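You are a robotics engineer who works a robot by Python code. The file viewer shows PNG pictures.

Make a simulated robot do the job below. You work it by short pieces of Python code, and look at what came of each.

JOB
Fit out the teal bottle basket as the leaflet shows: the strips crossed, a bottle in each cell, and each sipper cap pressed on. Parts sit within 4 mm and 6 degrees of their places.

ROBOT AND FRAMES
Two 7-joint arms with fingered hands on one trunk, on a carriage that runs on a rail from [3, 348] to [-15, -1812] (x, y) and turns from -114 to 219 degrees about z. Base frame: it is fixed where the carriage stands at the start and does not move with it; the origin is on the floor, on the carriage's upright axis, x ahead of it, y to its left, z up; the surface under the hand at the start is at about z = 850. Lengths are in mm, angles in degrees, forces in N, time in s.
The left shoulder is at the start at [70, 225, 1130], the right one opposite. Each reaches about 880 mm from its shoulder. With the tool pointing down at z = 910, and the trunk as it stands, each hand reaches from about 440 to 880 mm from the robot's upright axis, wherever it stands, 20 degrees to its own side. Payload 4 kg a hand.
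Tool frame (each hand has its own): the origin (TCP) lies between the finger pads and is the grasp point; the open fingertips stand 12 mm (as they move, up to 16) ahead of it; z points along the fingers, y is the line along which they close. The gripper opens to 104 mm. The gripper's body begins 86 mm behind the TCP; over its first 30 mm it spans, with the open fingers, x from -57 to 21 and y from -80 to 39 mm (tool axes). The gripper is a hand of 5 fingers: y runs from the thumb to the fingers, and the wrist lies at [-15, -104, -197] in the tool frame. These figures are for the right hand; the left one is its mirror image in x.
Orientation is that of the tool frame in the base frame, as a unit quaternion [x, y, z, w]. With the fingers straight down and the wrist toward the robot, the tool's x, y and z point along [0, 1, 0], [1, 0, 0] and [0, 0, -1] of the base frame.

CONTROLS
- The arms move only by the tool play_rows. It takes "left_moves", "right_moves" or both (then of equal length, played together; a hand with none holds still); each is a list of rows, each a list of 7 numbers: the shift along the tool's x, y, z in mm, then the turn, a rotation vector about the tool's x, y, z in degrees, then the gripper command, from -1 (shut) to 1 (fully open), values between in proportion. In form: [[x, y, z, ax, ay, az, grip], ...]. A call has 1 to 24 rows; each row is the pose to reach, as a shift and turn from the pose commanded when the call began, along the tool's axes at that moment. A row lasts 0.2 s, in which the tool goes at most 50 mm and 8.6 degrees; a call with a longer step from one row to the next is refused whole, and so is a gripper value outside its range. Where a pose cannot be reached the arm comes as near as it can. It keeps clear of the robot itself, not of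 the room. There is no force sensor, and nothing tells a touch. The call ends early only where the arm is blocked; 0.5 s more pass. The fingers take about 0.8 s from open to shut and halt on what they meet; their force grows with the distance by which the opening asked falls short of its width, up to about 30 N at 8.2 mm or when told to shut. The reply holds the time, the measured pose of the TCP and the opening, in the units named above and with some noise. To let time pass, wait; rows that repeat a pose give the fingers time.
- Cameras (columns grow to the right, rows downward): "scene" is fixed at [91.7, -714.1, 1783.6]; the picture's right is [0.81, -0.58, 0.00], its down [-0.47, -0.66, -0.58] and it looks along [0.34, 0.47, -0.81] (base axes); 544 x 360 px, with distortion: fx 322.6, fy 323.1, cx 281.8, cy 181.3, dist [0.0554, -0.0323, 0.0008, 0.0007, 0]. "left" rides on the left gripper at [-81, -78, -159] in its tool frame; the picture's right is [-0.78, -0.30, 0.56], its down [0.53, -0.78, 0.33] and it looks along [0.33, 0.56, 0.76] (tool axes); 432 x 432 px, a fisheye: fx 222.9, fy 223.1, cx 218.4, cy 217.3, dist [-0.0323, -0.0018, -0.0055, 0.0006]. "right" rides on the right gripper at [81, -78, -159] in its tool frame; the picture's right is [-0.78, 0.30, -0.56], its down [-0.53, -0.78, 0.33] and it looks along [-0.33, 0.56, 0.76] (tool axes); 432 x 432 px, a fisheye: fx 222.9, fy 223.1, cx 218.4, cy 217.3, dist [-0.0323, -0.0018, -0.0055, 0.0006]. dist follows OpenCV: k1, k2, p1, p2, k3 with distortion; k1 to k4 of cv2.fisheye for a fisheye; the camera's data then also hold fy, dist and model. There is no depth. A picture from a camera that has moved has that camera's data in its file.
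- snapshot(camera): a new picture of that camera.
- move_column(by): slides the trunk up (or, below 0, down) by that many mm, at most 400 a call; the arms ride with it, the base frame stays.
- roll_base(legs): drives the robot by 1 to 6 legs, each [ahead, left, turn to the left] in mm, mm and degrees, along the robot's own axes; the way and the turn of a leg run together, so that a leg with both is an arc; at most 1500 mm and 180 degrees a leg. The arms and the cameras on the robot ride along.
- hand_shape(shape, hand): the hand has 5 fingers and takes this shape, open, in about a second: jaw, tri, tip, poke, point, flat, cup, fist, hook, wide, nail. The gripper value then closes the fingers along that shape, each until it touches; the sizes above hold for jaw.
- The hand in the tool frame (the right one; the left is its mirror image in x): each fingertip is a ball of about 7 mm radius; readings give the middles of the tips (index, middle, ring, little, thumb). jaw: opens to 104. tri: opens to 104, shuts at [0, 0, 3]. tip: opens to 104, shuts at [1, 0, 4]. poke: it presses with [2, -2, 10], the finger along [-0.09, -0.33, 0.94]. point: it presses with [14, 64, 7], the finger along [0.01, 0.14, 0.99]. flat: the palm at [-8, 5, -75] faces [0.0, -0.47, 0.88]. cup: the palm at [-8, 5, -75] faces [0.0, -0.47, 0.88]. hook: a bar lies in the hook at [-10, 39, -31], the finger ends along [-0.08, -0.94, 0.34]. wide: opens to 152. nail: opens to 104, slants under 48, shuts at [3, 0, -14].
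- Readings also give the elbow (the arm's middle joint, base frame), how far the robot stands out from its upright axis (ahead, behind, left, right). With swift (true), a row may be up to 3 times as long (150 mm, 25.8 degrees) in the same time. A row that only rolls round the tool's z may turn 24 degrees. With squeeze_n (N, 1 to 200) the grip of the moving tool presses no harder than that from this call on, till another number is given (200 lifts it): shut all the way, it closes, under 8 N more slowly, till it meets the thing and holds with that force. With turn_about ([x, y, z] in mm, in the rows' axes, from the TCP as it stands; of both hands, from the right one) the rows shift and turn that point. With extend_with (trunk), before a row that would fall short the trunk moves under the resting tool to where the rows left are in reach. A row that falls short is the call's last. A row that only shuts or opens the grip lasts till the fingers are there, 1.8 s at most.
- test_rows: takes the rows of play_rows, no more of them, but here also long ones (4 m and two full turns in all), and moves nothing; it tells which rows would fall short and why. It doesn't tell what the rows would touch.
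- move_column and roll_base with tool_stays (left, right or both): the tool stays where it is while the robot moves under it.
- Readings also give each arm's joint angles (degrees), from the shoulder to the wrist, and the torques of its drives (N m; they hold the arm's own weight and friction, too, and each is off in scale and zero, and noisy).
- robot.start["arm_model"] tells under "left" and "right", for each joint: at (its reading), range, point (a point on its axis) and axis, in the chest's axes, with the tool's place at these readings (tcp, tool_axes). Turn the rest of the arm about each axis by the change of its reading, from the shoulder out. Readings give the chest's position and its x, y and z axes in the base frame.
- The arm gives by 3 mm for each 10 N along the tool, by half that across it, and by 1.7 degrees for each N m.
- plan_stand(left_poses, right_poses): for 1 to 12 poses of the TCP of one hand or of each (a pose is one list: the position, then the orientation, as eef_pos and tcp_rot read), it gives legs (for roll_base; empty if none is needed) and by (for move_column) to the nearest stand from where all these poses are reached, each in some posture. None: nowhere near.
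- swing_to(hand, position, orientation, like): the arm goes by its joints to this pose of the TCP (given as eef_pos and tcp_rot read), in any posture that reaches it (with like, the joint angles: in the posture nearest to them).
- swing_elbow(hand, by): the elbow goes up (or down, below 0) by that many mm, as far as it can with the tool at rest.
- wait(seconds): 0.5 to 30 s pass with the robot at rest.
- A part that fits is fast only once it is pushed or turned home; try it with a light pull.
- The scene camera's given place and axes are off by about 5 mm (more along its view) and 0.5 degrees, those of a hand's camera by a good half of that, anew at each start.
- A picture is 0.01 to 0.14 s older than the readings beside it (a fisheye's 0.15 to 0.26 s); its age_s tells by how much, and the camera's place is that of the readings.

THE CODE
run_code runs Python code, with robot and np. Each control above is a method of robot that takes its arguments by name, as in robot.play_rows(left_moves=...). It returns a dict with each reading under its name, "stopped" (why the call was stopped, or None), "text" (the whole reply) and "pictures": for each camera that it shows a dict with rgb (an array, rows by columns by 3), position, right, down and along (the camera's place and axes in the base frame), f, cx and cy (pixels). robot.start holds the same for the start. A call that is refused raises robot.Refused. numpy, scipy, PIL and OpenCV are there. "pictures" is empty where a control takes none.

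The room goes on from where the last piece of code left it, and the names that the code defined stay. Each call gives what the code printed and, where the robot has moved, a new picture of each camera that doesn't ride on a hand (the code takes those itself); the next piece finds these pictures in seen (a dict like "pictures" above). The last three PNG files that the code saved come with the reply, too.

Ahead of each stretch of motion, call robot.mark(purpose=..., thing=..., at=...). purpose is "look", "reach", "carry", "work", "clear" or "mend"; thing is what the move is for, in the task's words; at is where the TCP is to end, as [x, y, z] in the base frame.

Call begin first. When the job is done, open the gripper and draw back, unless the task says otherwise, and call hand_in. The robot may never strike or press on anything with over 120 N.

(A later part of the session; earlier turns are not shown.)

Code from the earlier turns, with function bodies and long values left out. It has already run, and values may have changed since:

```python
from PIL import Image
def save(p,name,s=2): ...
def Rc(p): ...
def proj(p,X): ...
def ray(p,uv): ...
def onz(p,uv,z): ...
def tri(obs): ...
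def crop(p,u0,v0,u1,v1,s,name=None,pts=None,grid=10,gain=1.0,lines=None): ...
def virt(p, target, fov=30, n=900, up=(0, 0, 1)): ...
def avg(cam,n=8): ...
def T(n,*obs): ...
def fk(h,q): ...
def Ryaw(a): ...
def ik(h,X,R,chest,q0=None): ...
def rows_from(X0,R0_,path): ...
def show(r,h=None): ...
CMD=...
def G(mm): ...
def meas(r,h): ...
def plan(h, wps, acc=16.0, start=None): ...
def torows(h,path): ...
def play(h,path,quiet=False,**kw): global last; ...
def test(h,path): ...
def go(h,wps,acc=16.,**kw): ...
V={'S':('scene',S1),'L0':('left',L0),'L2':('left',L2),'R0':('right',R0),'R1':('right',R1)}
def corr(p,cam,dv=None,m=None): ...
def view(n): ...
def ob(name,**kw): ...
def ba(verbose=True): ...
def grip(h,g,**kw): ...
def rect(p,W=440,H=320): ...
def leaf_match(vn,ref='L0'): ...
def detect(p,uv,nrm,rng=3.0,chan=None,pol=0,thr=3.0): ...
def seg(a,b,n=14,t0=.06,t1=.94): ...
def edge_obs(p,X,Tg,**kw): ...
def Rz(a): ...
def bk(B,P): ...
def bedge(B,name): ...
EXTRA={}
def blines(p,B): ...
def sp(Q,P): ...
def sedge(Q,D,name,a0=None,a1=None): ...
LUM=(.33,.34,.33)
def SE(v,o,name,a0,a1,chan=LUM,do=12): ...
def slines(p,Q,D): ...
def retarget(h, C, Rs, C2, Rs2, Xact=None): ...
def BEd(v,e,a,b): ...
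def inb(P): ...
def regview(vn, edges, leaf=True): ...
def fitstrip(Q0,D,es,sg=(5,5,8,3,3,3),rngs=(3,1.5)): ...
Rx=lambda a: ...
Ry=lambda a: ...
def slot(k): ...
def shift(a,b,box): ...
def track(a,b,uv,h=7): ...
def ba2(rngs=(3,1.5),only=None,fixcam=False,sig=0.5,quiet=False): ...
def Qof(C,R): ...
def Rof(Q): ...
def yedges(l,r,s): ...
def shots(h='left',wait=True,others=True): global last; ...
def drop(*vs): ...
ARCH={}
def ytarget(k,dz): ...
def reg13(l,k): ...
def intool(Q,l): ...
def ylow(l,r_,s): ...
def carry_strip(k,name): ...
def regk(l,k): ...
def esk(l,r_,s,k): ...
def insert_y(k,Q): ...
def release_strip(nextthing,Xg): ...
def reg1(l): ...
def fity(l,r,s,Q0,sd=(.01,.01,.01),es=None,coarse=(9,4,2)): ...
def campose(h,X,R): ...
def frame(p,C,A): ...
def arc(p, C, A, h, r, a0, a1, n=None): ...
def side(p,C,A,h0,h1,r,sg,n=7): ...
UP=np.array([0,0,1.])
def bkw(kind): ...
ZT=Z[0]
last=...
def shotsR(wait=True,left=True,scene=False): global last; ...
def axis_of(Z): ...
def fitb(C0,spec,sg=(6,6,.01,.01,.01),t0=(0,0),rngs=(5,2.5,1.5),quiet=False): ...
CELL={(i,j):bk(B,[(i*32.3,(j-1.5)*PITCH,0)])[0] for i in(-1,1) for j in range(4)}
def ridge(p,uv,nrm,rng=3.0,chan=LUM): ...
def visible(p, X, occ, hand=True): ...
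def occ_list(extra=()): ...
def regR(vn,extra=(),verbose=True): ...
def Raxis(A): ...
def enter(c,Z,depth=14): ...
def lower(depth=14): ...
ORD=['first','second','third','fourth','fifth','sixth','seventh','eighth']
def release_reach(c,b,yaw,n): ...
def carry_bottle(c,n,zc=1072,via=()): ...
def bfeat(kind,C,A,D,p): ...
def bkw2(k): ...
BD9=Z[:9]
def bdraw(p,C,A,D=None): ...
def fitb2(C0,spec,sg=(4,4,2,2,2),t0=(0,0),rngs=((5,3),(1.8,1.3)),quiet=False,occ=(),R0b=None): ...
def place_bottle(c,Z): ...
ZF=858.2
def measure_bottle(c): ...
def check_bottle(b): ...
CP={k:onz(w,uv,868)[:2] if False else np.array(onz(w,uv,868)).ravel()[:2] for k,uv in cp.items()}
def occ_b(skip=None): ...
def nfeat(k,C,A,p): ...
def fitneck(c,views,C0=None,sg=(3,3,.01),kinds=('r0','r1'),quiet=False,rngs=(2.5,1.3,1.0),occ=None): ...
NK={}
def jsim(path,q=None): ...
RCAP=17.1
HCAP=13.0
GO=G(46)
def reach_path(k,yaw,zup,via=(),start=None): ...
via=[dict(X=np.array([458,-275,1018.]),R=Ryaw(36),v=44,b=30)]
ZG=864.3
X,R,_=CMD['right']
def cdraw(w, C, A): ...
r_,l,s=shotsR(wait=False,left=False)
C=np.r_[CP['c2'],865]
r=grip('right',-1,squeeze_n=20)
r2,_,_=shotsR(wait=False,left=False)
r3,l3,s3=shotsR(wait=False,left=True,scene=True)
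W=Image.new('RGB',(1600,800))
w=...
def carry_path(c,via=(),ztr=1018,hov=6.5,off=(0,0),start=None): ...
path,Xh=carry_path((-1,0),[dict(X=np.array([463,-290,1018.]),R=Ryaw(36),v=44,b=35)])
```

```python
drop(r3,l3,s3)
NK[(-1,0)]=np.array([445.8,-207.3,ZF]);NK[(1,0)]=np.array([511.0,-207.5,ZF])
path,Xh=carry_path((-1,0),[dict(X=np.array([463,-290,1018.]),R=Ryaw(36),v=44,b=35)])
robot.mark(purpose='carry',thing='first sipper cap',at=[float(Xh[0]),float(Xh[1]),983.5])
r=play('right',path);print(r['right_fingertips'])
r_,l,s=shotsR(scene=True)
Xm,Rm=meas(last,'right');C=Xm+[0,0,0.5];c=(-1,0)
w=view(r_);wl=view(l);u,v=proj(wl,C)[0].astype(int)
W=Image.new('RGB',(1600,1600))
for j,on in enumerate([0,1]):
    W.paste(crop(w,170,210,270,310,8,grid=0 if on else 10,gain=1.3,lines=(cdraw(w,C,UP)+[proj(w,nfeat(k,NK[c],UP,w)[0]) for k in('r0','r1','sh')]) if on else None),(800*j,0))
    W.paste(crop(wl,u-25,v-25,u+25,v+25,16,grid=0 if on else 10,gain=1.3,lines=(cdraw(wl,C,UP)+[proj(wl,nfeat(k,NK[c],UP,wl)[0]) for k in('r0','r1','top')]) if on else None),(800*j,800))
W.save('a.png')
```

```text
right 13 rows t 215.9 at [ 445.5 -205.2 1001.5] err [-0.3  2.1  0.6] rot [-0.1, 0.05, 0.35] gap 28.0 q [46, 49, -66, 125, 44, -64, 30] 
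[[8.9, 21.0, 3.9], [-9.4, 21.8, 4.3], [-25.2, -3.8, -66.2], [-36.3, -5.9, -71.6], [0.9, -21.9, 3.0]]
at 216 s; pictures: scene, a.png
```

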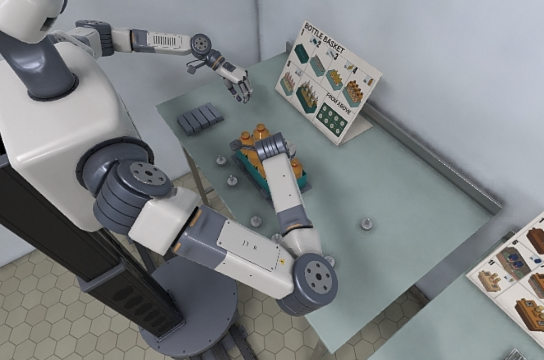

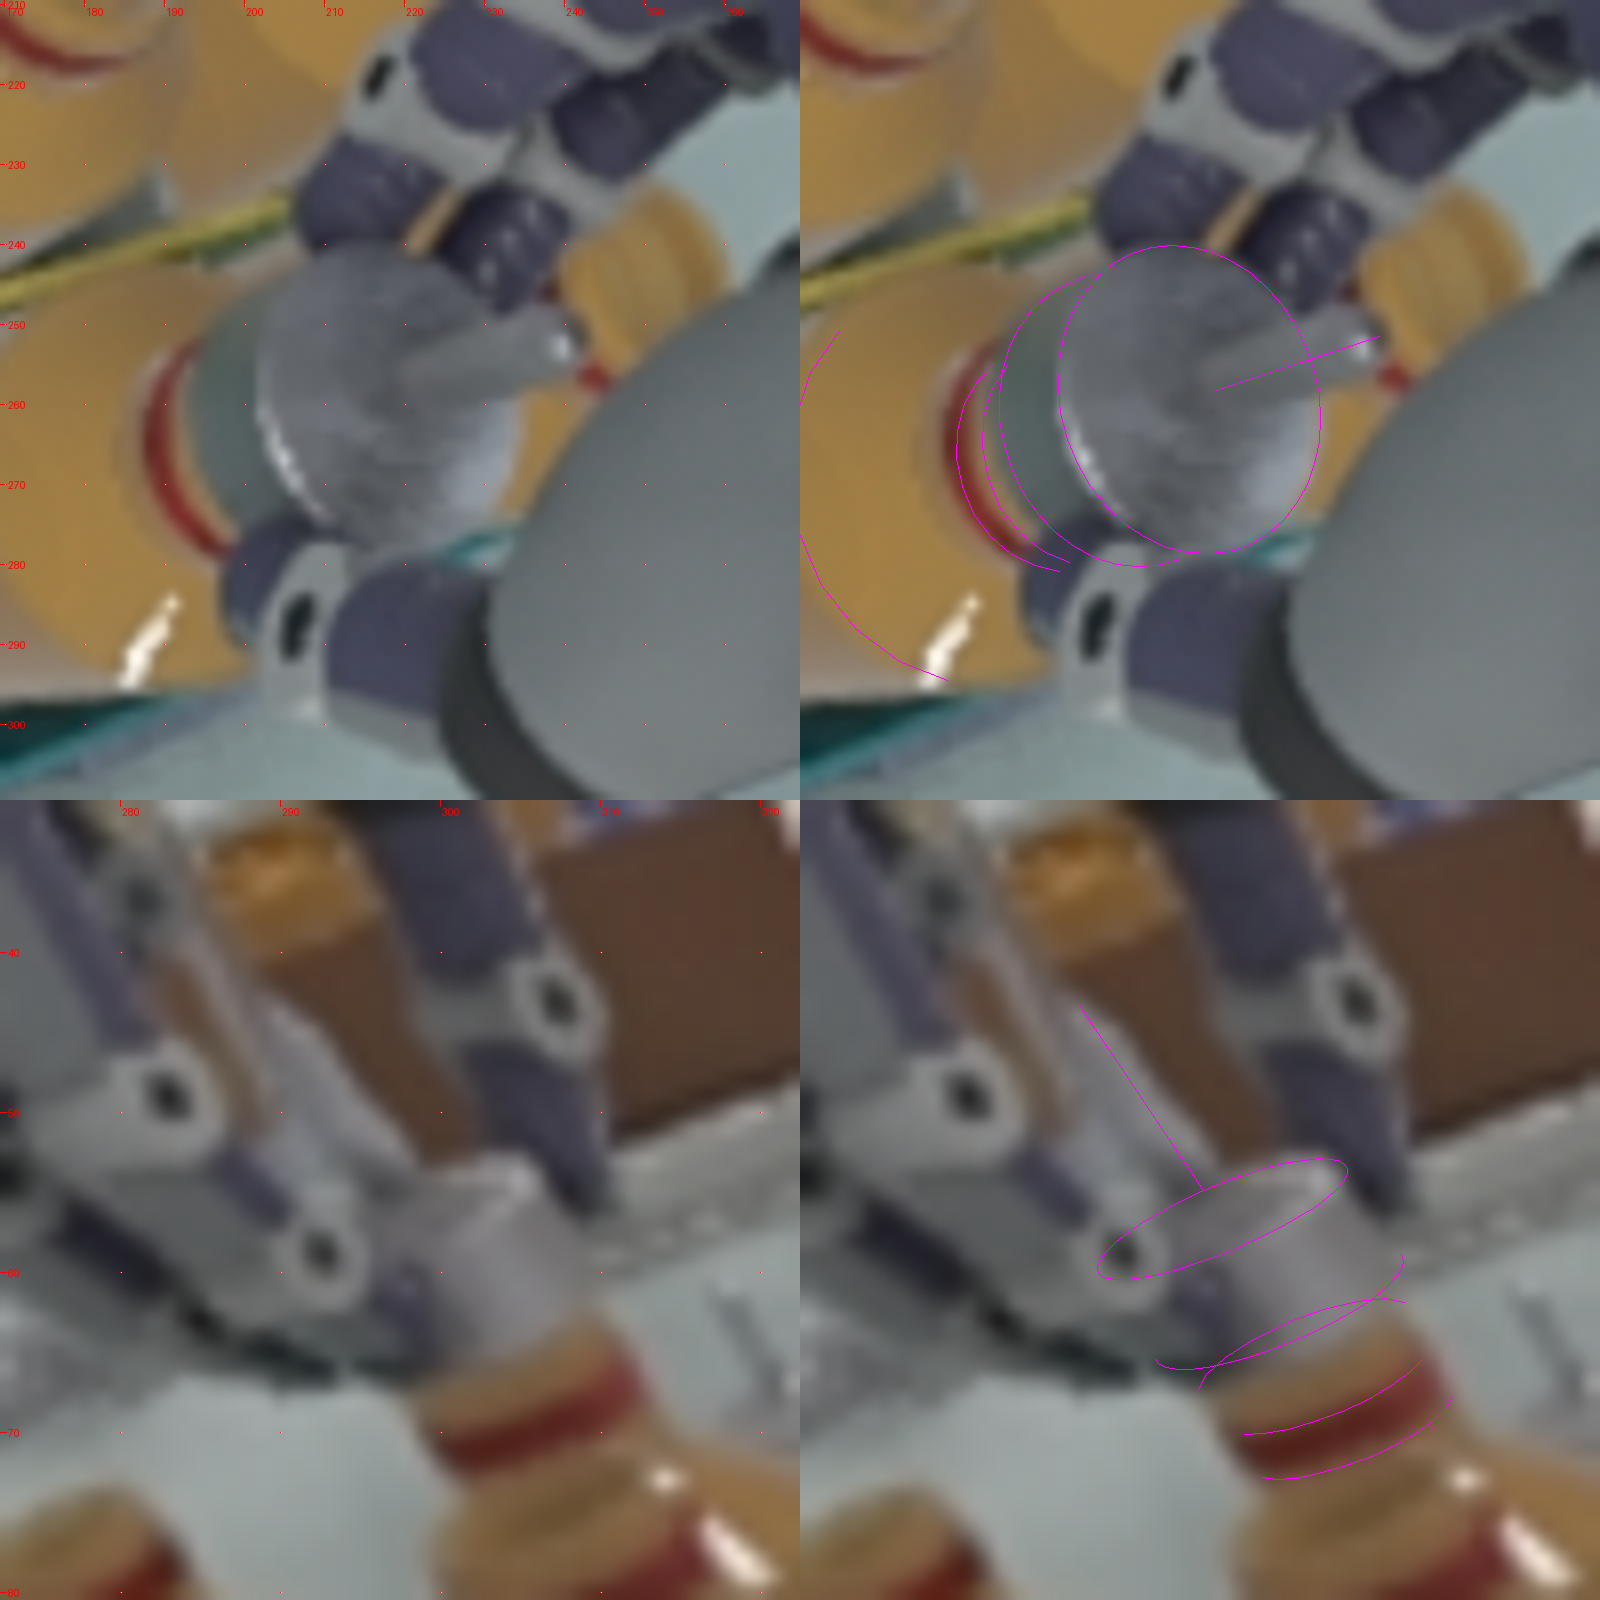

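```python
print(meas(last,'right')[0],w['position'])
# which way do the arc angles run?
for a in(-60,-30,0,30,60,90,120,180,-120,-90): print(a,proj(w,arc(w,C,UP,0,RCAP,a,a,3)[0])[0].round(1),proj(wl,arc(wl,C,UP,0,RCAP,a,a,3)[0])[0].round(1))
a=wl['rgb'].astype(float)
np.set_printoptions(linewidth=220)
print((a[58:76,298:314,0]-a[58:76,298:314,2]).round().astype(int))
```

```text
[ 445.6 -205.4 1001.6] [ 332.  -196.  1158.3]
-60 [205.7 245.2] [292.6  60.5]
-30 [202.  253.9] [295.9  59.9]
0 [202.9 264.4] [300.   58.4]
30 [208.4 273.4] [303.9  56.5]
60 [216.7 278.3] [306.3  54.6]
90 [225.2 277.8] [306.6  53.3]
120 [231.6 272.5] [304.9  52.9]
180 [233.4 254.4] [297.8  54.9]
-120 [221.1 241.1] [291.7  58.6]
-90 [212.8 240.6] [291.1  60. ]
[[-1 -1 -1 -1  0  0  0  1  2  2  1  1  1  2  2  2]
 [-3 -2 -1 -1 -1 -1 -1  0  1  2  2  2  2  2  2  0]
 [-5 -4 -2 -2 -2 -2 -2 -1  0  1  2  3  2  1 -1 -2]
 [-7 -5 -3 -2 -1 -1 -2 -2 -1  0  4  6  5  1 -3 -5]
 [-9 -7 -4 -2 -1 -1 -1 -2  0  3  9 14 12  5 -2 -6]
 [-9 -7 -4 -2  0  0  0  1  3 11 21 28 25 15  4 -4]
 [-7 -6 -3  0  2  3  4  8 14 24 36 43 40 28 13  1]
 [-6 -4  1  5  8 10 15 21 29 40 50 55 53 42 26 10]
 [-1  4  8 15 20 25 31 37 45 51 57 59 58 52 37 19]
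 [ 6 15 23 31 36 41 45 48 51 53 55 58 59 56 46 28]
 [15 27 37 43 48 49 50 51 51 50 52 53 56 56 50 36]
 [14 28 40 48 49 50 48 48 48 47 48 49 53 55 53 44]
 [ 9 22 35 43 45 45 45 45 45 46 47 48 51 53 55 49]
 [ 1 13 27 36 41 43 43 44 46 46 47 49 50 51 51 49]
 [-4  6 18 30 39 43 46 47 49 49 50 50 49 48 47 45]
 [-5  0 11 26 38 46 49 50 51 51 51 49 49 49 47 45]
 [-7 -1 10 26 41 51 53 52 52 50 49 49 50 52 52 51]
 [-6  2 17 33 48 54 55 53 50 49 49 50 53 56 59 57]]
at 216 s; pictures: none, as the robot has not moved
```

```python
def cfeat(k,Z,p):
    C=Z[:3];A=axis_of(Z);h=Z[5]
    if k=='tn': return arc(p,C,A,0,RCAP,-65,10,8)      # near top edge
    if k=='tf': return arc(p,C,A,0,RCAP,65,150,8)       # far top edge, thumb side
    if k=='tg': return arc(p,C,A,0,RCAP,-140,-85,5)     # far top edge, finger side
    if k=='b': return arc(p,C,A,-h,RCAP,-65,15,9)
    if k=='Lb': return arc(p,C,A,-h,RCAP,-10,55,6)
    if k=='Ls': return side(p,C,A,-h+2,-1,RCAP,1,5)
    if k=='Lt': return arc(p,C,A,0,RCAP,110,150,3)
CK={'tn':dict(chan=LUM,thr=2),'tf':dict(chan=None,thr=3),'tg':dict(chan=LUM,thr=2),'b':dict(chan=(1,0,0),thr=3),'Lb':dict(chan=(1,0,-1),thr=2),'Ls':dict(chan=None,thr=2),'Lt':dict(chan=LUM,thr=2)}
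def fitcap(C0,spec,sg=(3,3,2,1,1,2),h=HCAP,rngs=(2.5,1.3,1.0),quiet=False,t0=(0,0)):
    Z=np.r_[C0,t0,h].astype(float)
    EXTRA['tmp']=[Z.copy(),Z.copy(),np.array(sg,float),[(v,(lambda Z,p,k=k:cfeat(k,Z,p)),CK[k]) for v in spec for k in spec[v]]]
    ba2(rngs=rngs,only=['tmp'],fixcam=True,quiet=quiet);return EXTRA.pop('tmp')[0]
Zc=fitcap(C,{r_:['tn','tf','tg','b']},sg=(3,3,.01,.01,.01,3))
Zc=fitcap(C,{r_:['tn','tf','tg','b'],l:['Lb','Ls','Lt']},sg=(3,3,3,.01,.01,3))
def nfe(k,C,p):
    D=BD9
    if k=='r0': return arc(p,C,UP,D[3],D[2],-55,25,9)
    if k=='r1': return arc(p,C,UP,D[4],D[2],-40,20,7)
    if k=='sh': return arc(p,C,UP,D[1],D[6],-60,40,11)
    if k=='Lr0': return arc(p,C,UP,D[3],D[2],20,75,5)
    if k=='Lr1': return arc(p,C,UP,D[4],D[2],-55,55,8)
    if k=='LsR': return side(p,C,UP,113,121,D[2],1,4)
    if k=='LsL': return side(p,C,UP,113,121,D[2],-1,4)
NKW={'r0':dict(chan=(0,1,0),thr=2.5),'r1':dict(chan=(0,1,0),thr=2.5),'sh':bkw2('sh'),'Lr0':dict(chan=(0,1,0),thr=2.5),'Lr1':dict(chan=(0,1,0),thr=2.5),'LsR':dict(chan=None,thr=3),'LsL':dict(chan=None,thr=3)}
def fitn(C0,spec,sg=(3,3,.01),rngs=(2.0,1.2,1.0),quiet=False):
    Z=np.array(C0,float)
    EXTRA['tmp']=[Z.copy(),Z.copy(),np.array(sg,float),[(v,(lambda Z,p,k=k:nfe(k,Z,p)),NKW[k]) for v in spec for k in spec[v]]]
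    ba2(rngs=rngs,only=['tmp'],fixcam=True,quiet=quiet);return EXTRA.pop('tmp')[0]
Zn=fitn(NK[c]+[-1,1,0],{r_:['r0','r1']})
Zn=fitn(NK[c]+[-1,1,0],{r_:['r0','r1','sh']})
Zn=fitn(NK[c]+[-1,1,0],{r_:['r0','r1','sh'],l:['Lr1','LsR','LsL']},sg=(3,3,3))
def showfit(r_,l,Zc,Zn,name='a.png',both=False):
    w=view(r_);wl=view(l);u,v=proj(wl,Zc[:3])[0].astype(int);W=Image.new('RGB',(1600,800));hw=int(11000/np.linalg.norm(wl['position']-Zc[:3]))
    W.paste(crop(w,165,215,255,305,9,grid=0,gain=1.3,lines=[proj(w,cfeat(k,Zc,w)[0]) for k in('tn','tf','tg','b')]+[proj(w,np.array([Zc[:3]+4*axis_of(Zc),Zc[:3]+30*axis_of(Zc)]))]+[proj(w,nfe(k,Zn,w)[0]) for k in('r0','r1','sh')]).resize((800,800)),(0,0))
    W.paste(crop(wl,u-hw,v-hw,u+hw,v+hw,16,grid=0,gain=1.3,lines=[proj(wl,cfeat(k,Zc,wl)[0]) for k in('Lb','Ls','Lt')]+[proj(wl,np.array([Zc[:3]+4*axis_of(Zc),Zc[:3]+30*axis_of(Zc)]))]+[proj(wl,nfe(k,Zn,wl)[0]) for k in('Lr1','LsR','LsL')]).resize((800,800)),(800,0))
    W.save(name)
showfit(r_,l,Zc,Zn)
```

```text
tmp [445.31, -205.44, 1002.1, -0.0, 0.0, 15.12] sd [0.2, 0.16, 0.01, 0.01, 0.01, 0.5]
     R64:7/-0.1/0.1 R64:7/-0.3/0.3 R64:4/-0.1/0.5 R64:8/-0.0/0.2
tmp [445.65, -205.29, 1002.08, -0.0, 0.0, 15.67] sd [0.25, 0.16, 0.39, 0.01, 0.01, 0.39]
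     R64:7/-0.3/0.2 R64:7/-0.3/0.3 R64:4/-0.3/0.2 R64:8/0.0/0.2 L64:5/-0.1/0.2 L64:4/0.5/0.2 L64:3/-0.2/0.3
tmp [444.57, -205.72, 858.2] sd [0.17, 0.32, 0.01]
     R64:9/-0.1/0.1 R64:7/0.1/0.2
tmp [444.43, -205.97, 858.2] sd [0.13, 0.25, 0.01]
     R64:9/-0.1/0.2 R64:7/0.2/0.2 R64:10/-0.1/0.3
tmp [444.04, -205.94, 859.15] sd [0.22, 0.26, 0.4]
     R64:9/-0.1/0.1 R64:7/0.1/0.2 R64:9/-0.0/0.2 L64:7/0.1/0.2 L64:2/0.9/0.0
at 216 s; pictures: a.png
```

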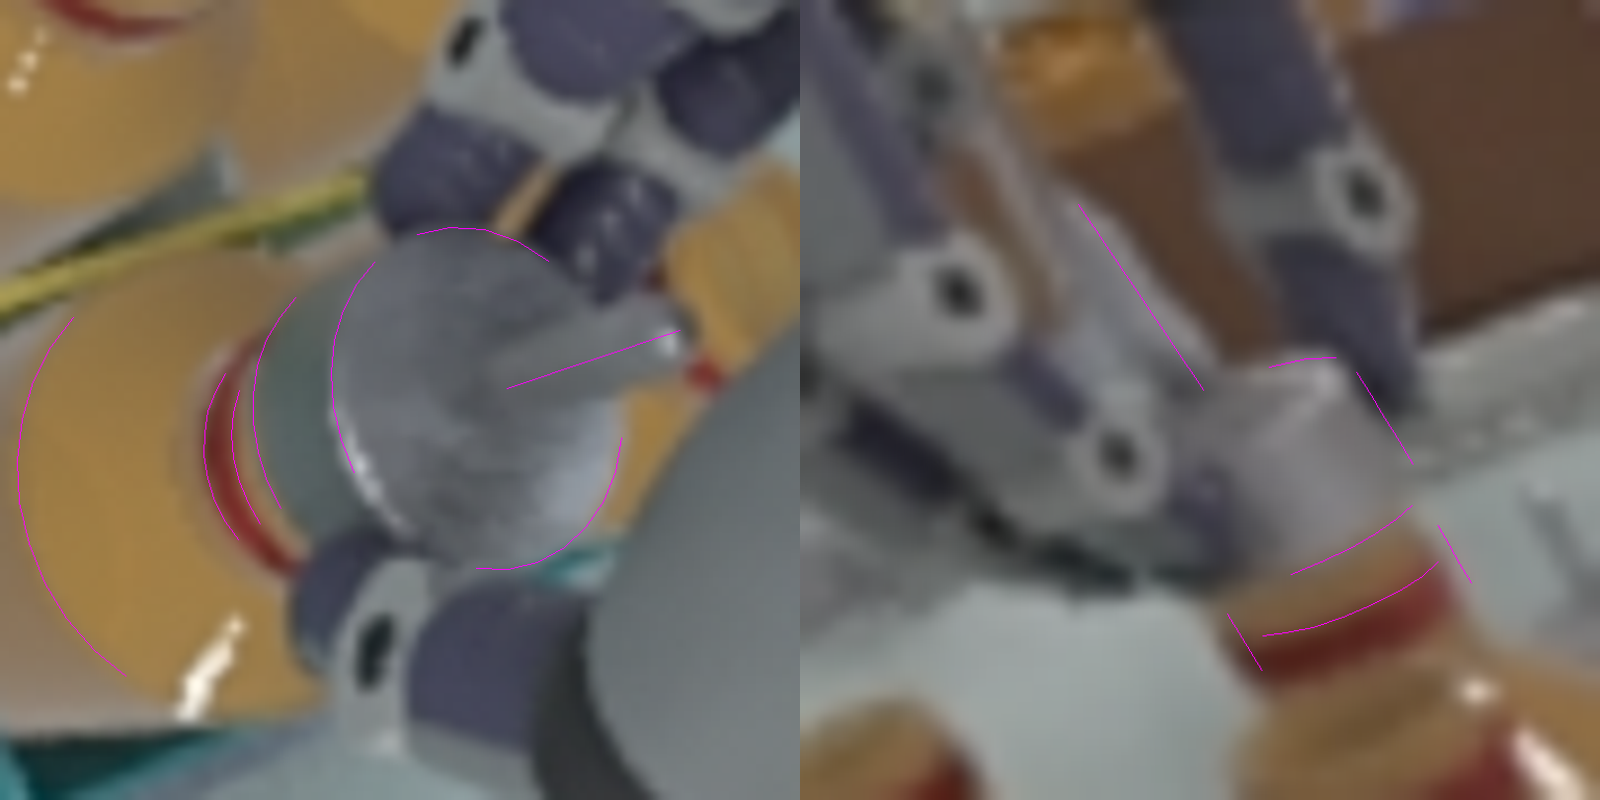

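```python
HCAP=15.3
def tcp_avg(vn):
    p=V[vn][1];R=meas(last,'right')[1];return p['position']-R@np.array([81,-78,-159.])
print('tcp from camera',tcp_avg(r_),'cmd',CMD['right'][0])
ARCH[r_]=V[r_];ARCH[l]=V[l];drop(r_,l,s)
X,R,g=CMD['right'];X1=np.array([445.0,-206.9,X[2]-7.0])
robot.mark(purpose='work',thing='first sipper cap',at=[445.0,-206.9,984])
r=play('right',[(np.r_[X1[:2],X[2]-3],R,g),(X1,R,g)])
def meas_cap(c,C0=None,name='a.png',kn=('r0','r1','sh'),left=True):
    r_,l,s=shotsR();Xm=meas(last,'right')[0]
    Zc=fitcap(Xm+[0,0,.5],{r_:['tn','tf','tg','b']},sg=(3,3,.01,.01,.01,.01),h=HCAP,quiet=True)
    Zn=fitn(NK[c] if C0 is None else C0,{r_:list(kn)},quiet=True)
    print('tcp',Xm,'cap-tcp',Zc[:3]-Xm,'neck',Zn[:2],'neck-cap',Zn[:2]-Zc[:2],'cap rim over mouth %.1f'%(Zc[2]-HCAP-ZF-BD9[5]))
    showfit(r_,l,Zc,Zn,name);ARCH[r_]=V[r_];ARCH[l]=V[l];drop(r_,l);return Zc,Zn
Zc,Zn=meas_cap(c,np.array([444.4,-205.9,ZF]),kn=('r0','sh'))
```

```text
tcp from camera [ 444.6 -206.5 1000.4] cmd [ 445.8 -207.3 1000.9]
right 2 rows t 217.1 at [ 445.2 -206.1  993.4] err [ 0.2  0.8 -0.5] rot [-0.1, 0.05, 0.2] gap 28.0 q [45, 49, -66, 125, 43, -63, 30] 
tcp [ 445.2 -206.1  993.5] cap-tcp [ 0.3 -0.7  0.5] neck [ 444.3 -207.4] neck-cap [-1.3 -0.6] cap rim over mouth -3.4
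at 218 s; pictures: scene, a.png
```

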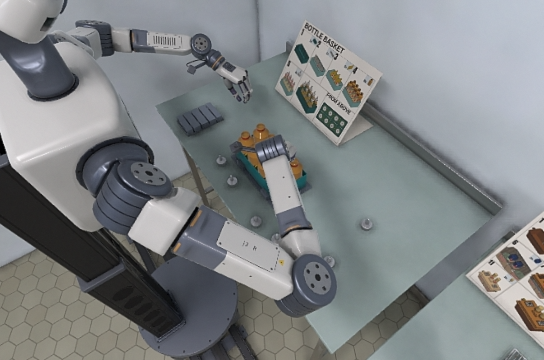

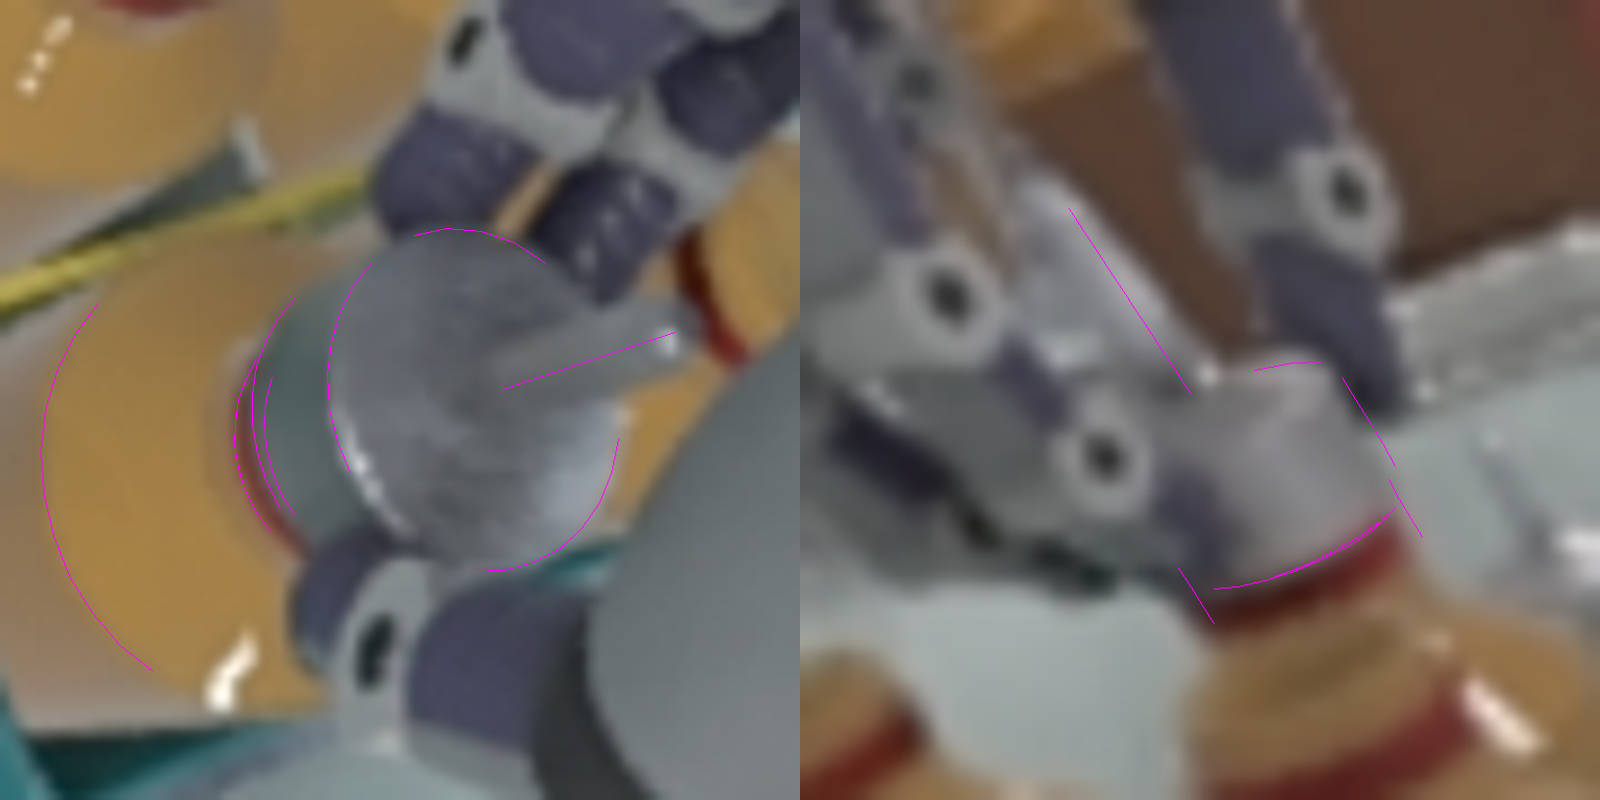

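```python
X,R,g=CMD['right'];xy=X[:2]+[-0.6,-0.3]
tq0=np.array(last['right_joint torques'])
r=play('right',[(np.r_[xy,z],R,g) for z in(990,986,982.5,980)])
print(np.array(r['right_joint torques'])-tq0,r['right_fingertips'])
r_,l,s=shotsR();Xm=meas(last,'right')[0];print(Xm,tcp_avg(r_),np.array(last['right_joint torques'])-tq0)
Zc=np.r_[Xm+[0,0,.5],0,0,HCAP];Zn=fitn(Zn,{r_:['sh']},quiet=True)
showfit(r_,l,Zc,Zn);ARCH[r_]=V[r_];ARCH[l]=V[l];drop(r_,l)
```

```text
right 4 rows t 218.9 at [ 443.9 -206.4  983.8] err [-0.5  0.8  3.8] rot [0.01, -0.26, 0.35] gap 28.6 q [44, 48, -67, 124, 41, -62, 29] 
[-1.7  0.2 -2.3 -1.5  0.3 -0.6 -0. ] [[8.4, 19.5, 2.8], [-9.2, 20.8, 2.5], [-25.2, -3.8, -66.2], [-36.3, -5.9, -71.6], [-0.5, -22.4, 2.7]]
[ 443.9 -206.4  983.8] [ 443.1 -206.2  982.3] [-1.7 -0.1 -2.3 -1.6  0.2 -0.6 -0. ]
at 219 s; pictures: scene, a.png
```

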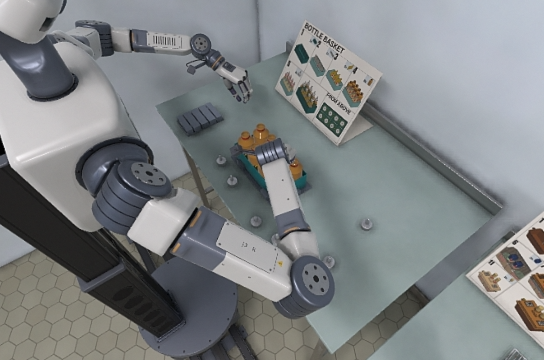

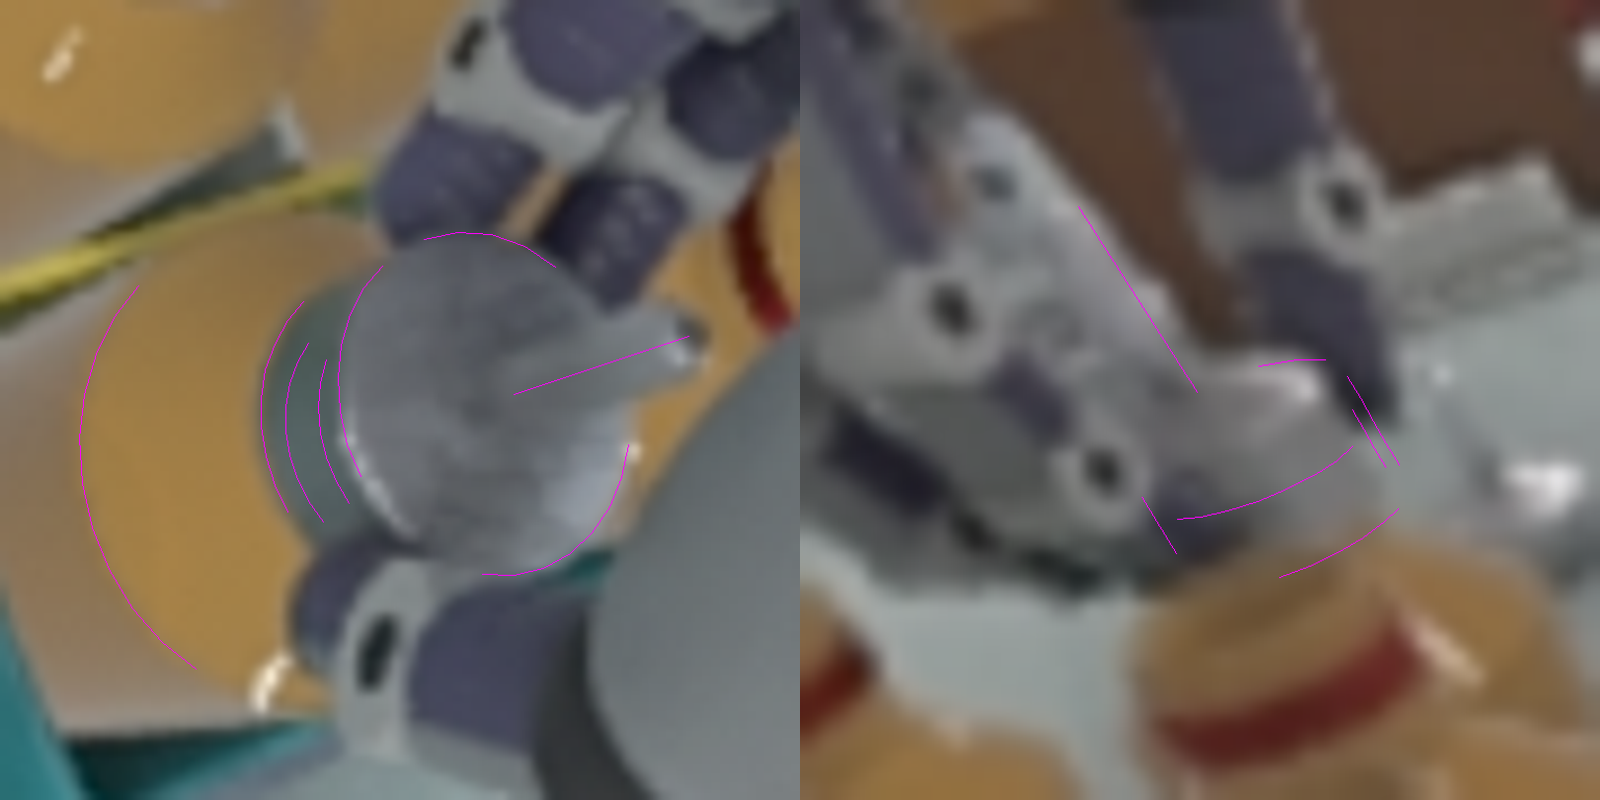

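```python
def seat(vn,c,C0=None,Zn0=None):
    # height of the cap's top edge over the bottle's base, taking both as coaxial
    Xm=meas(last,'right')[0]
    Zc=fitcap(Xm+[0,0,1.],{vn:['tn','tf','tg','b']},sg=(3,3,.01,.01,.01,.01),h=HCAP,quiet=True)
    Zn=fitn(np.r_[Xm[:2],ZF] if Zn0 is None else Zn0,{vn:['sh']},quiet=True,rngs=(3,1.5,1.0))
    o=view(vn)['position'];d=Zc[:3]-o;u=d[:2]/np.linalg.norm(d[:2]);t=((Zn[:2]-o[:2])@u)/(d[:2]@u);P=o+t*d
    return P[2]-Zn[2],Zc,Zn,P[:2]-Zn[:2]
import io,contextlib
k=max(ARCH,key=lambda n:(n[0]=='R')*int(n[1:] or 0));V[k]=ARCH[k];print(k,seat(k,c));drop(k)
X,R,g=CMD['right']
r=play('right',[(X-[0,0,2],R,g),(X-[0,0,4],R,g)])
r_,l,s=shotsR();Xm=meas(last,'right')[0];print(Xm,tcp_avg(r_),np.array(last['right_joint torques'])-tq0,last['right_fingertips'])
hs,Zc,Zn,e=seat(r_,c);print(hs,Zc,Zn,e)
showfit(r_,l,Zc,Zn);ARCH[r_]=V[r_];ARCH[l]=V[l];drop(r_,l)
```

```text
R66 (np.float64(127.59876463968305), array([ 443.3, -206.7,  984.8,   -0. ,   -0. ,   15.3]), array([ 442.5, -206.7,  858.2]), array([0., 0.]))
right 2 rows t 220.0 at [ 444.4 -205.1  981.9] err [0.  2.1 5.9] rot [0.07, -0.41, 0.35] gap 28.4 q [44, 48, -67, 124, 41, -61, 29] 
[ 444.3 -205.2  981.8] [ 444.2 -206.6  982.7] [-3.4  0.9 -3.9 -2.6  0.4 -0.9 -0.1] [[8.4, 19.5, 2.8], [-9.6, 21.7, 3.2], [-25.2, -3.8, -66.2], [-36.3, -5.9, -71.6], [-0.5, -22.4, 2.7]]
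127.32186069968566 [ 445.7 -207.3  982.8    0.    -0.    15.3] [ 443.7 -207.3  858.2] [0.  0.1]
at 221 s; pictures: scene, a.png
```

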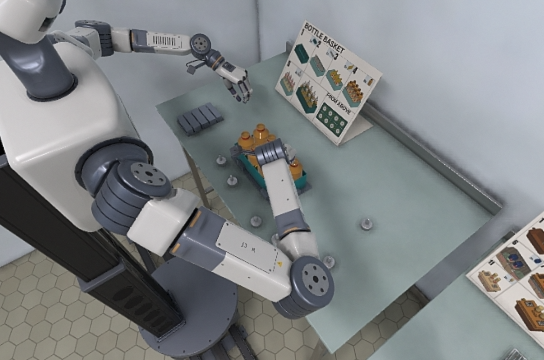

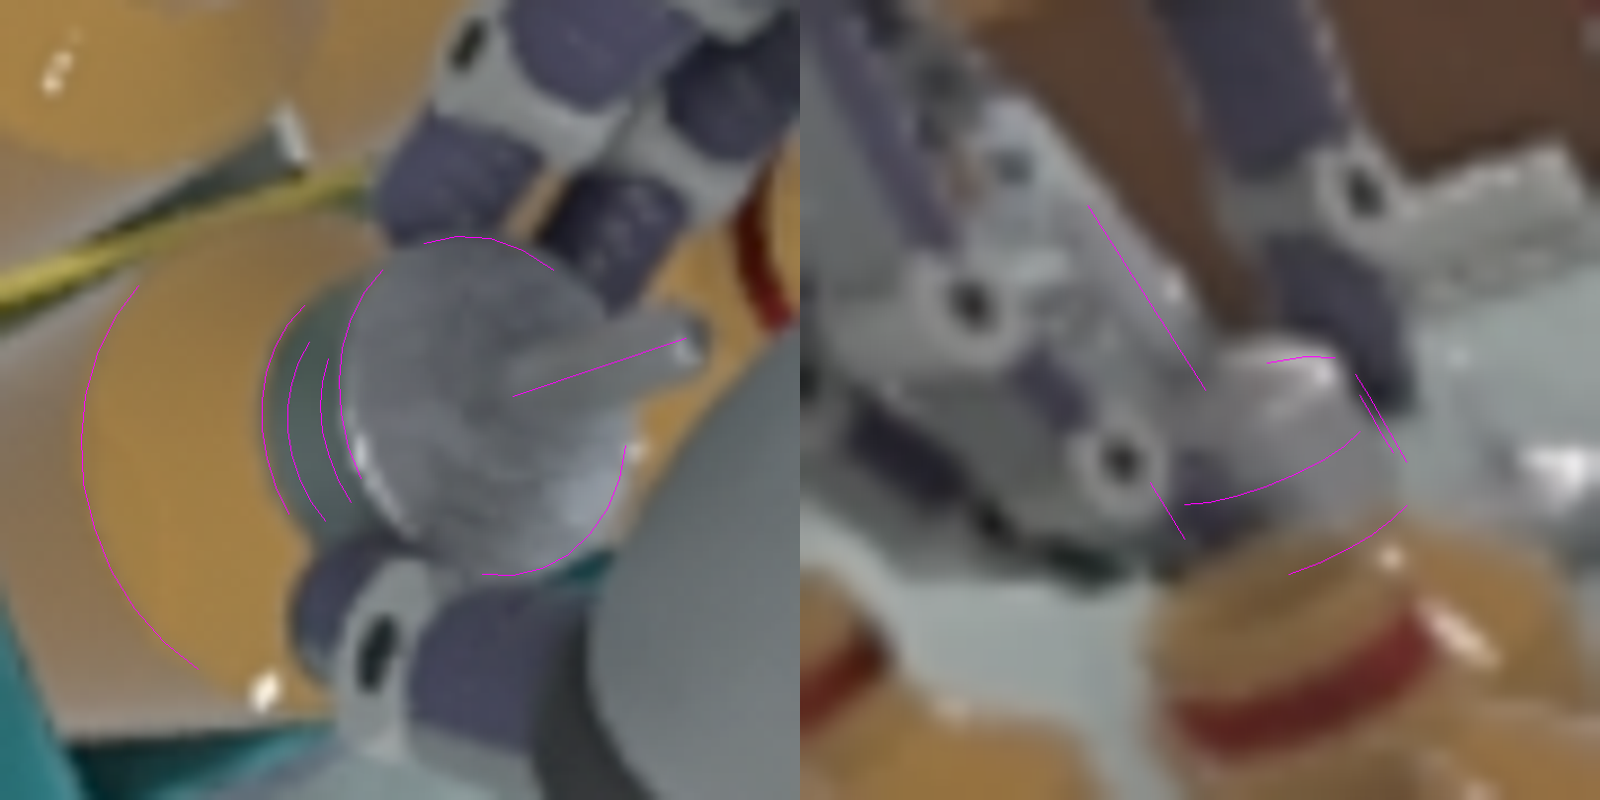

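```python
X,R,g=CMD['right']
r=play('right',[(np.r_[X[:2],z],R,g) for z in(983,988,990.5)])
r_,l,s=shotsR();Xm=meas(last,'right')[0];print(Xm,tcp_avg(r_),np.array(last['right_joint torques'])-tq0,last['right_fingertips'])
hs,Zc,Zn,e=seat(r_,c,Zn0=np.r_[Xm[:2],ZF+6]);print(hs,Zc,Zn,e)
showfit(r_,l,Zc,Zn);ARCH[r_]=V[r_];ARCH[l]=V[l];drop(r_,l)
```

```text
right 3 rows t 221.5 at [ 443.5 -206.3  990.1] err [-0.9  0.9 -0.4] rot [-0.1, 0.05, 0.2] gap 28.5 q [44, 49, -66, 125, 42, -63, 30] 
[ 443.8 -206.1  990.2] [ 444.6 -207.2  992.1] [ 0.  -0.8  0.1 -0.  -0.   0.   0. ] [[9.2, 21.5, 4.1], [-9.6, 21.7, 3.2], [-25.2, -3.8, -66.2], [-36.3, -5.9, -71.6], [-0.5, -22.4, 2.7]]
128.30536749325222 [ 446.4 -207.3  991.2   -0.     0.    15.3] [ 445.5 -207.7  864.2] [0.1 0.6]
at 222 s; pictures: scene, a.png
```

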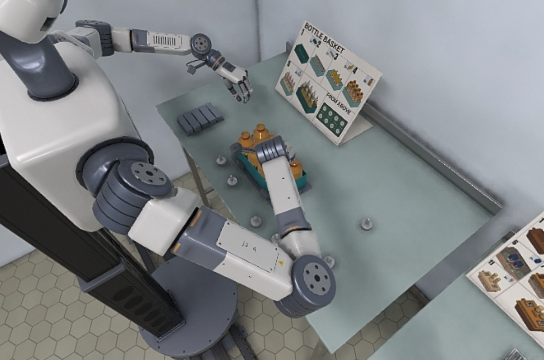

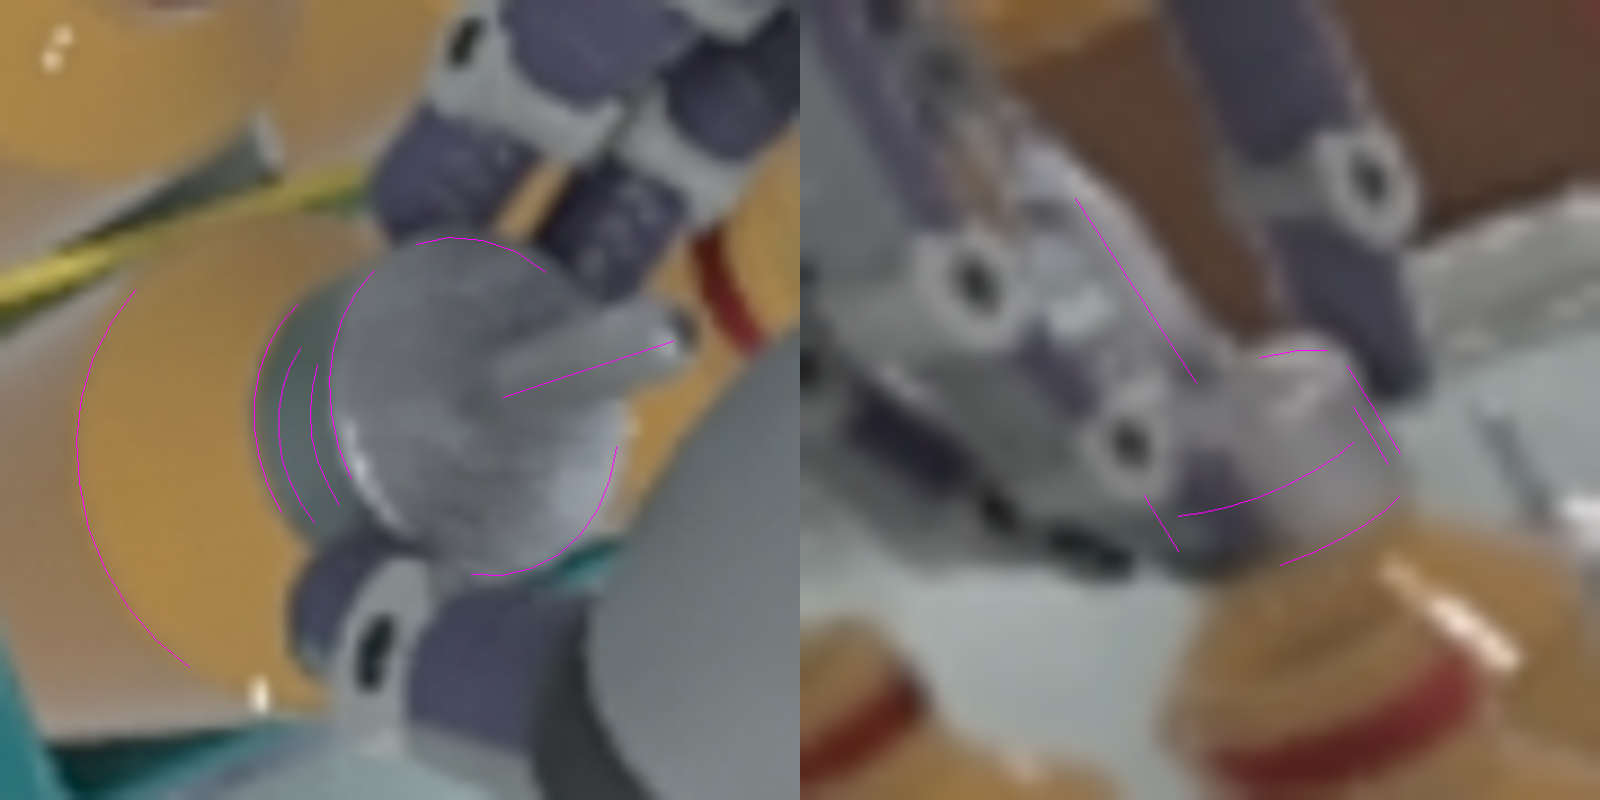

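```python
CAPPED={}
def setdown_reach(c,k,yaw,n,via=(),zup=1038,zset=984.0):
    X,R,g=CMD['right']
    robot.mark(purpose='work',thing=ORD[n-1]+' sipper cap',at=[float(X[0]),float(X[1]),zset])
    Xs=np.r_[X[:2],zset]
    path=reach_path(k,yaw,zup,via,start=[Xs,R,GO]);print(jsim(path))
    t=test('right',path)
    if 'every row' not in t: raise RuntimeError(t)
    play('right',[(np.r_[X[:2],zset+2.5],R,g),(Xs,R,g)])
    robot.mark(purpose='clear',thing=ORD[n-1]+' sipper cap',at=[float(X[0]),float(X[1]),zup])
    play('right',[(Xs,R,GO)],quiet=True);CAPPED[c]=True
    robot.mark(purpose='reach',thing=ORD[n]+' sipper cap',at=np.r_[CP[k],ZG].tolist())
    play('right',path)
    return check_cap(k)
def check_cap(k):
    r_,_,_=shotsR(wait=False,left=False);w=view(r_);C=np.r_[CP[k],865.3]
    Z=np.r_[C,0,0,HCAP];EXTRA['tmp']=[Z.copy(),Z.copy(),np.array([4,4,.01,.01,.01,.01]),[(r_,lambda Z,p:arc(p,Z[:3],UP,0,RCAP,-140,150,24),dict(chan=None,thr=3))]]
    ba2(rngs=(4,2,1.2),only=['tmp'],fixcam=True,quiet=True);Z=EXTRA.pop('tmp')[0]
    W=Image.new('RGB',(1600,800));W.paste(crop(w,170,210,270,310,8,grid=0,gain=1.3,lines=cdraw(w,Z[:3],UP)),(0,0));W.paste(crop(w,0,0,432,432,2,grid=0,gain=1.2).resize((800,800)),(800,0));W.save('a.png')
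    ARCH[r_]=V[r_];drop(r_);e=Z[:2]-meas(last,'right')[0][:2];print('cap rel. tcp',e);return e
via=[dict(X=np.array([485,-280,1032.]),R=Ryaw(36),v=44,b=30)]
e=setdown_reach((-1,0),'c1',20,1,via)
```

```text
rows 15 max joint step 7 margin 17 err 0.0 min|q6| 43 q [30, 48, -40, 75, 62, -43, -10]
right 2 rows t 222.8 at [ 443.5 -206.7  984. ] err [-0.9  0.5  0. ] rot [-0.15, -0.06, 0.2] gap 28.4 q [44, 49, -68, 124, 41, -62, 30] 
right 15 rows t 227.6 at [ 601.9 -474.4  862.7] err [ 0.2  0.8 -1.6] rot [0.09, -0.07, -0.05] gap 45.7 q [41, 54, -62, 75, 69, -34, -3] 
cap rel. tcp [-1.4  0. ]
at 228 s; pictures: scene, a.png
```

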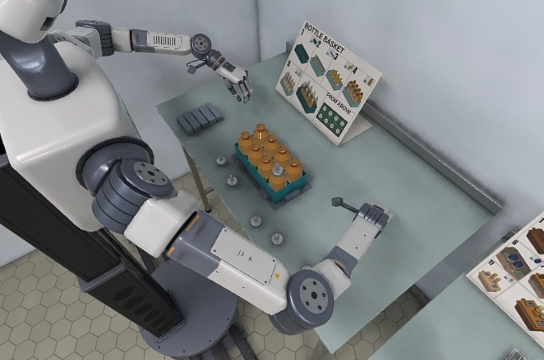

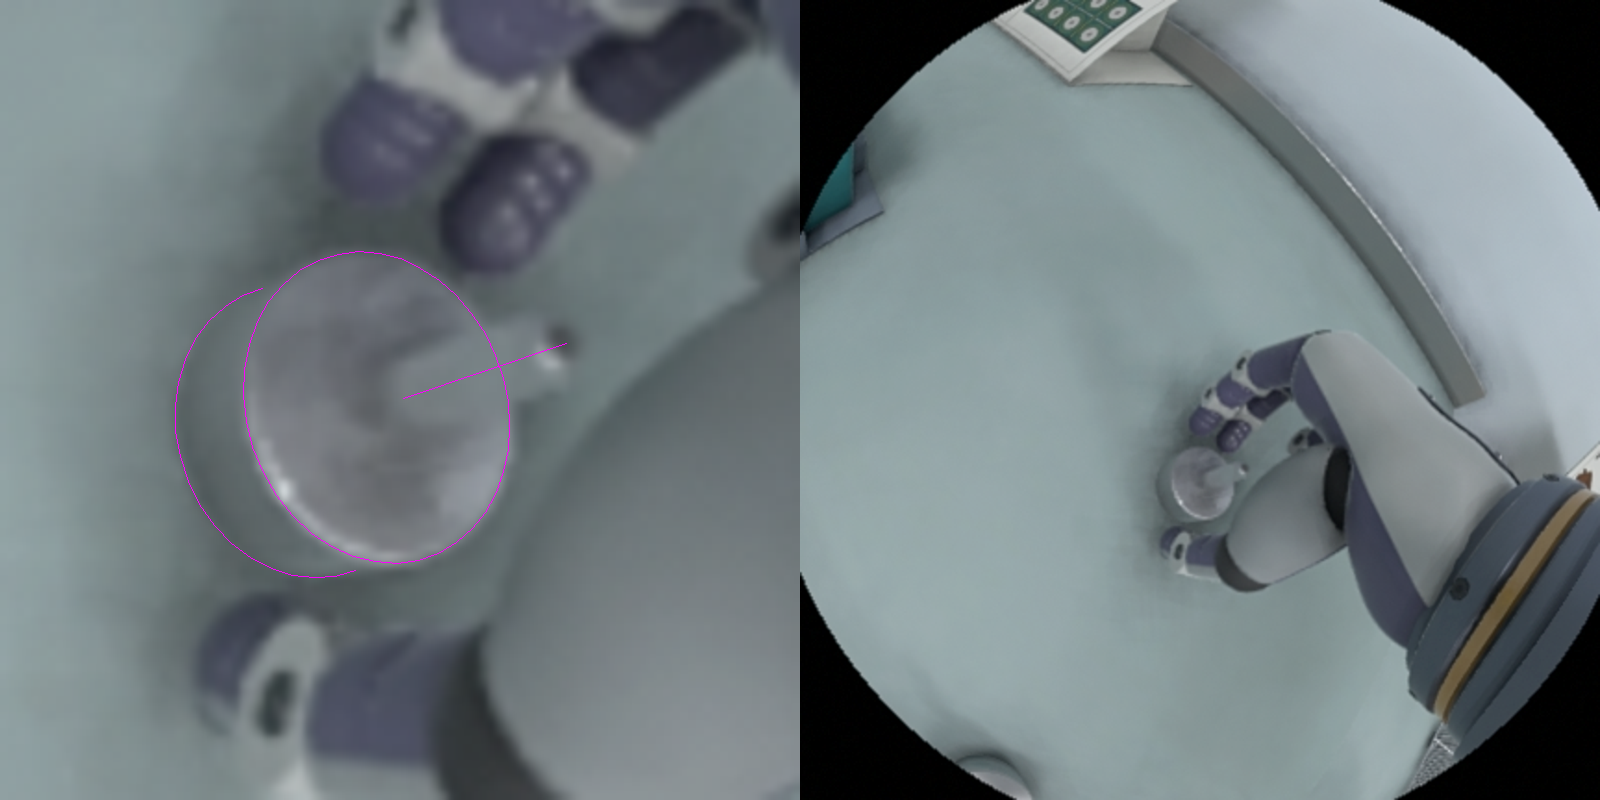

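```python
def overview(name='b.png'):
    r_,l,s=shotsR(wait=False,scene=True);W=Image.new('RGB',(1500,900))
    W.paste(crop(view(l),255,30,355,150,7,grid=0,gain=1.3),(0,0));W.paste(crop(view(s),228,105,318,205,9,grid=0,gain=1.2),(700,0));W.save(name)
    for n in(r_,l,s): ARCH[n]=V[n]
    drop(r_,l,s)
overview()
def pick_carry(c,n,via=(),ztr=1018,off=(0,-0.8),hov=6.5):
    path,Xh=carry_path(c,via,ztr=ztr,hov=hov,off=np.array(off),start=[CMD['right'][0],CMD['right'][1],-1.0]);print(jsim(path))
    t=test('right',path)
    if 'every row' not in t: raise RuntimeError(t)
    r=grip('right',-1,squeeze_n=20)
    if not 25<r['right_finger_gap']<32: raise RuntimeError('gap')
    robot.mark(purpose='carry',thing=ORD[n]+' sipper cap',at=[float(Xh[0]),float(Xh[1]),984])
    r=play('right',path);print(r['right_fingertips'])
    return meas_cap(c)
c=(1,0)
Zc,Zn=pick_carry(c,1,[dict(X=np.array([538,-290,1016.]),R=Ryaw(36),v=44,b=35)])
```

```text
rows 13 max joint step 16 margin 30 err 0.0 min|q6| 42 q [54, 45, -69, 113, 51, -59, 23]
right 1 rows t 229.4 at [ 601.9 -474.4  863. ] err [ 0.2  0.8 -1.3] rot [0.09, -0.07, -0.05] gap 27.2 q [41, 54, -62, 75, 69, -34, -3] 
right 13 rows t 232.4 at [ 510.  -207.1  999.7] err [-1.   1.2 -1.2] rot [0.0, 0.0, 0.1] gap 25.0 q [51, 44, -66, 112, 50, -61, 22] 
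[[9.3, 19.1, 3.4], [-8.8, 21.5, 4.7], [-24.7, -3.6, -66.8], [-36.9, -6.1, -71.4], [0.8, -21.7, 3.3]]
tcp [ 510.1 -207.1  999.9] cap-tcp [ 1.7 -1.   0.5] neck [ 509.1 -209. ] neck-cap [-2.7 -1. ] cap rim over mouth 3.0
at 233 s; pictures: scene, b.png, a.png
```

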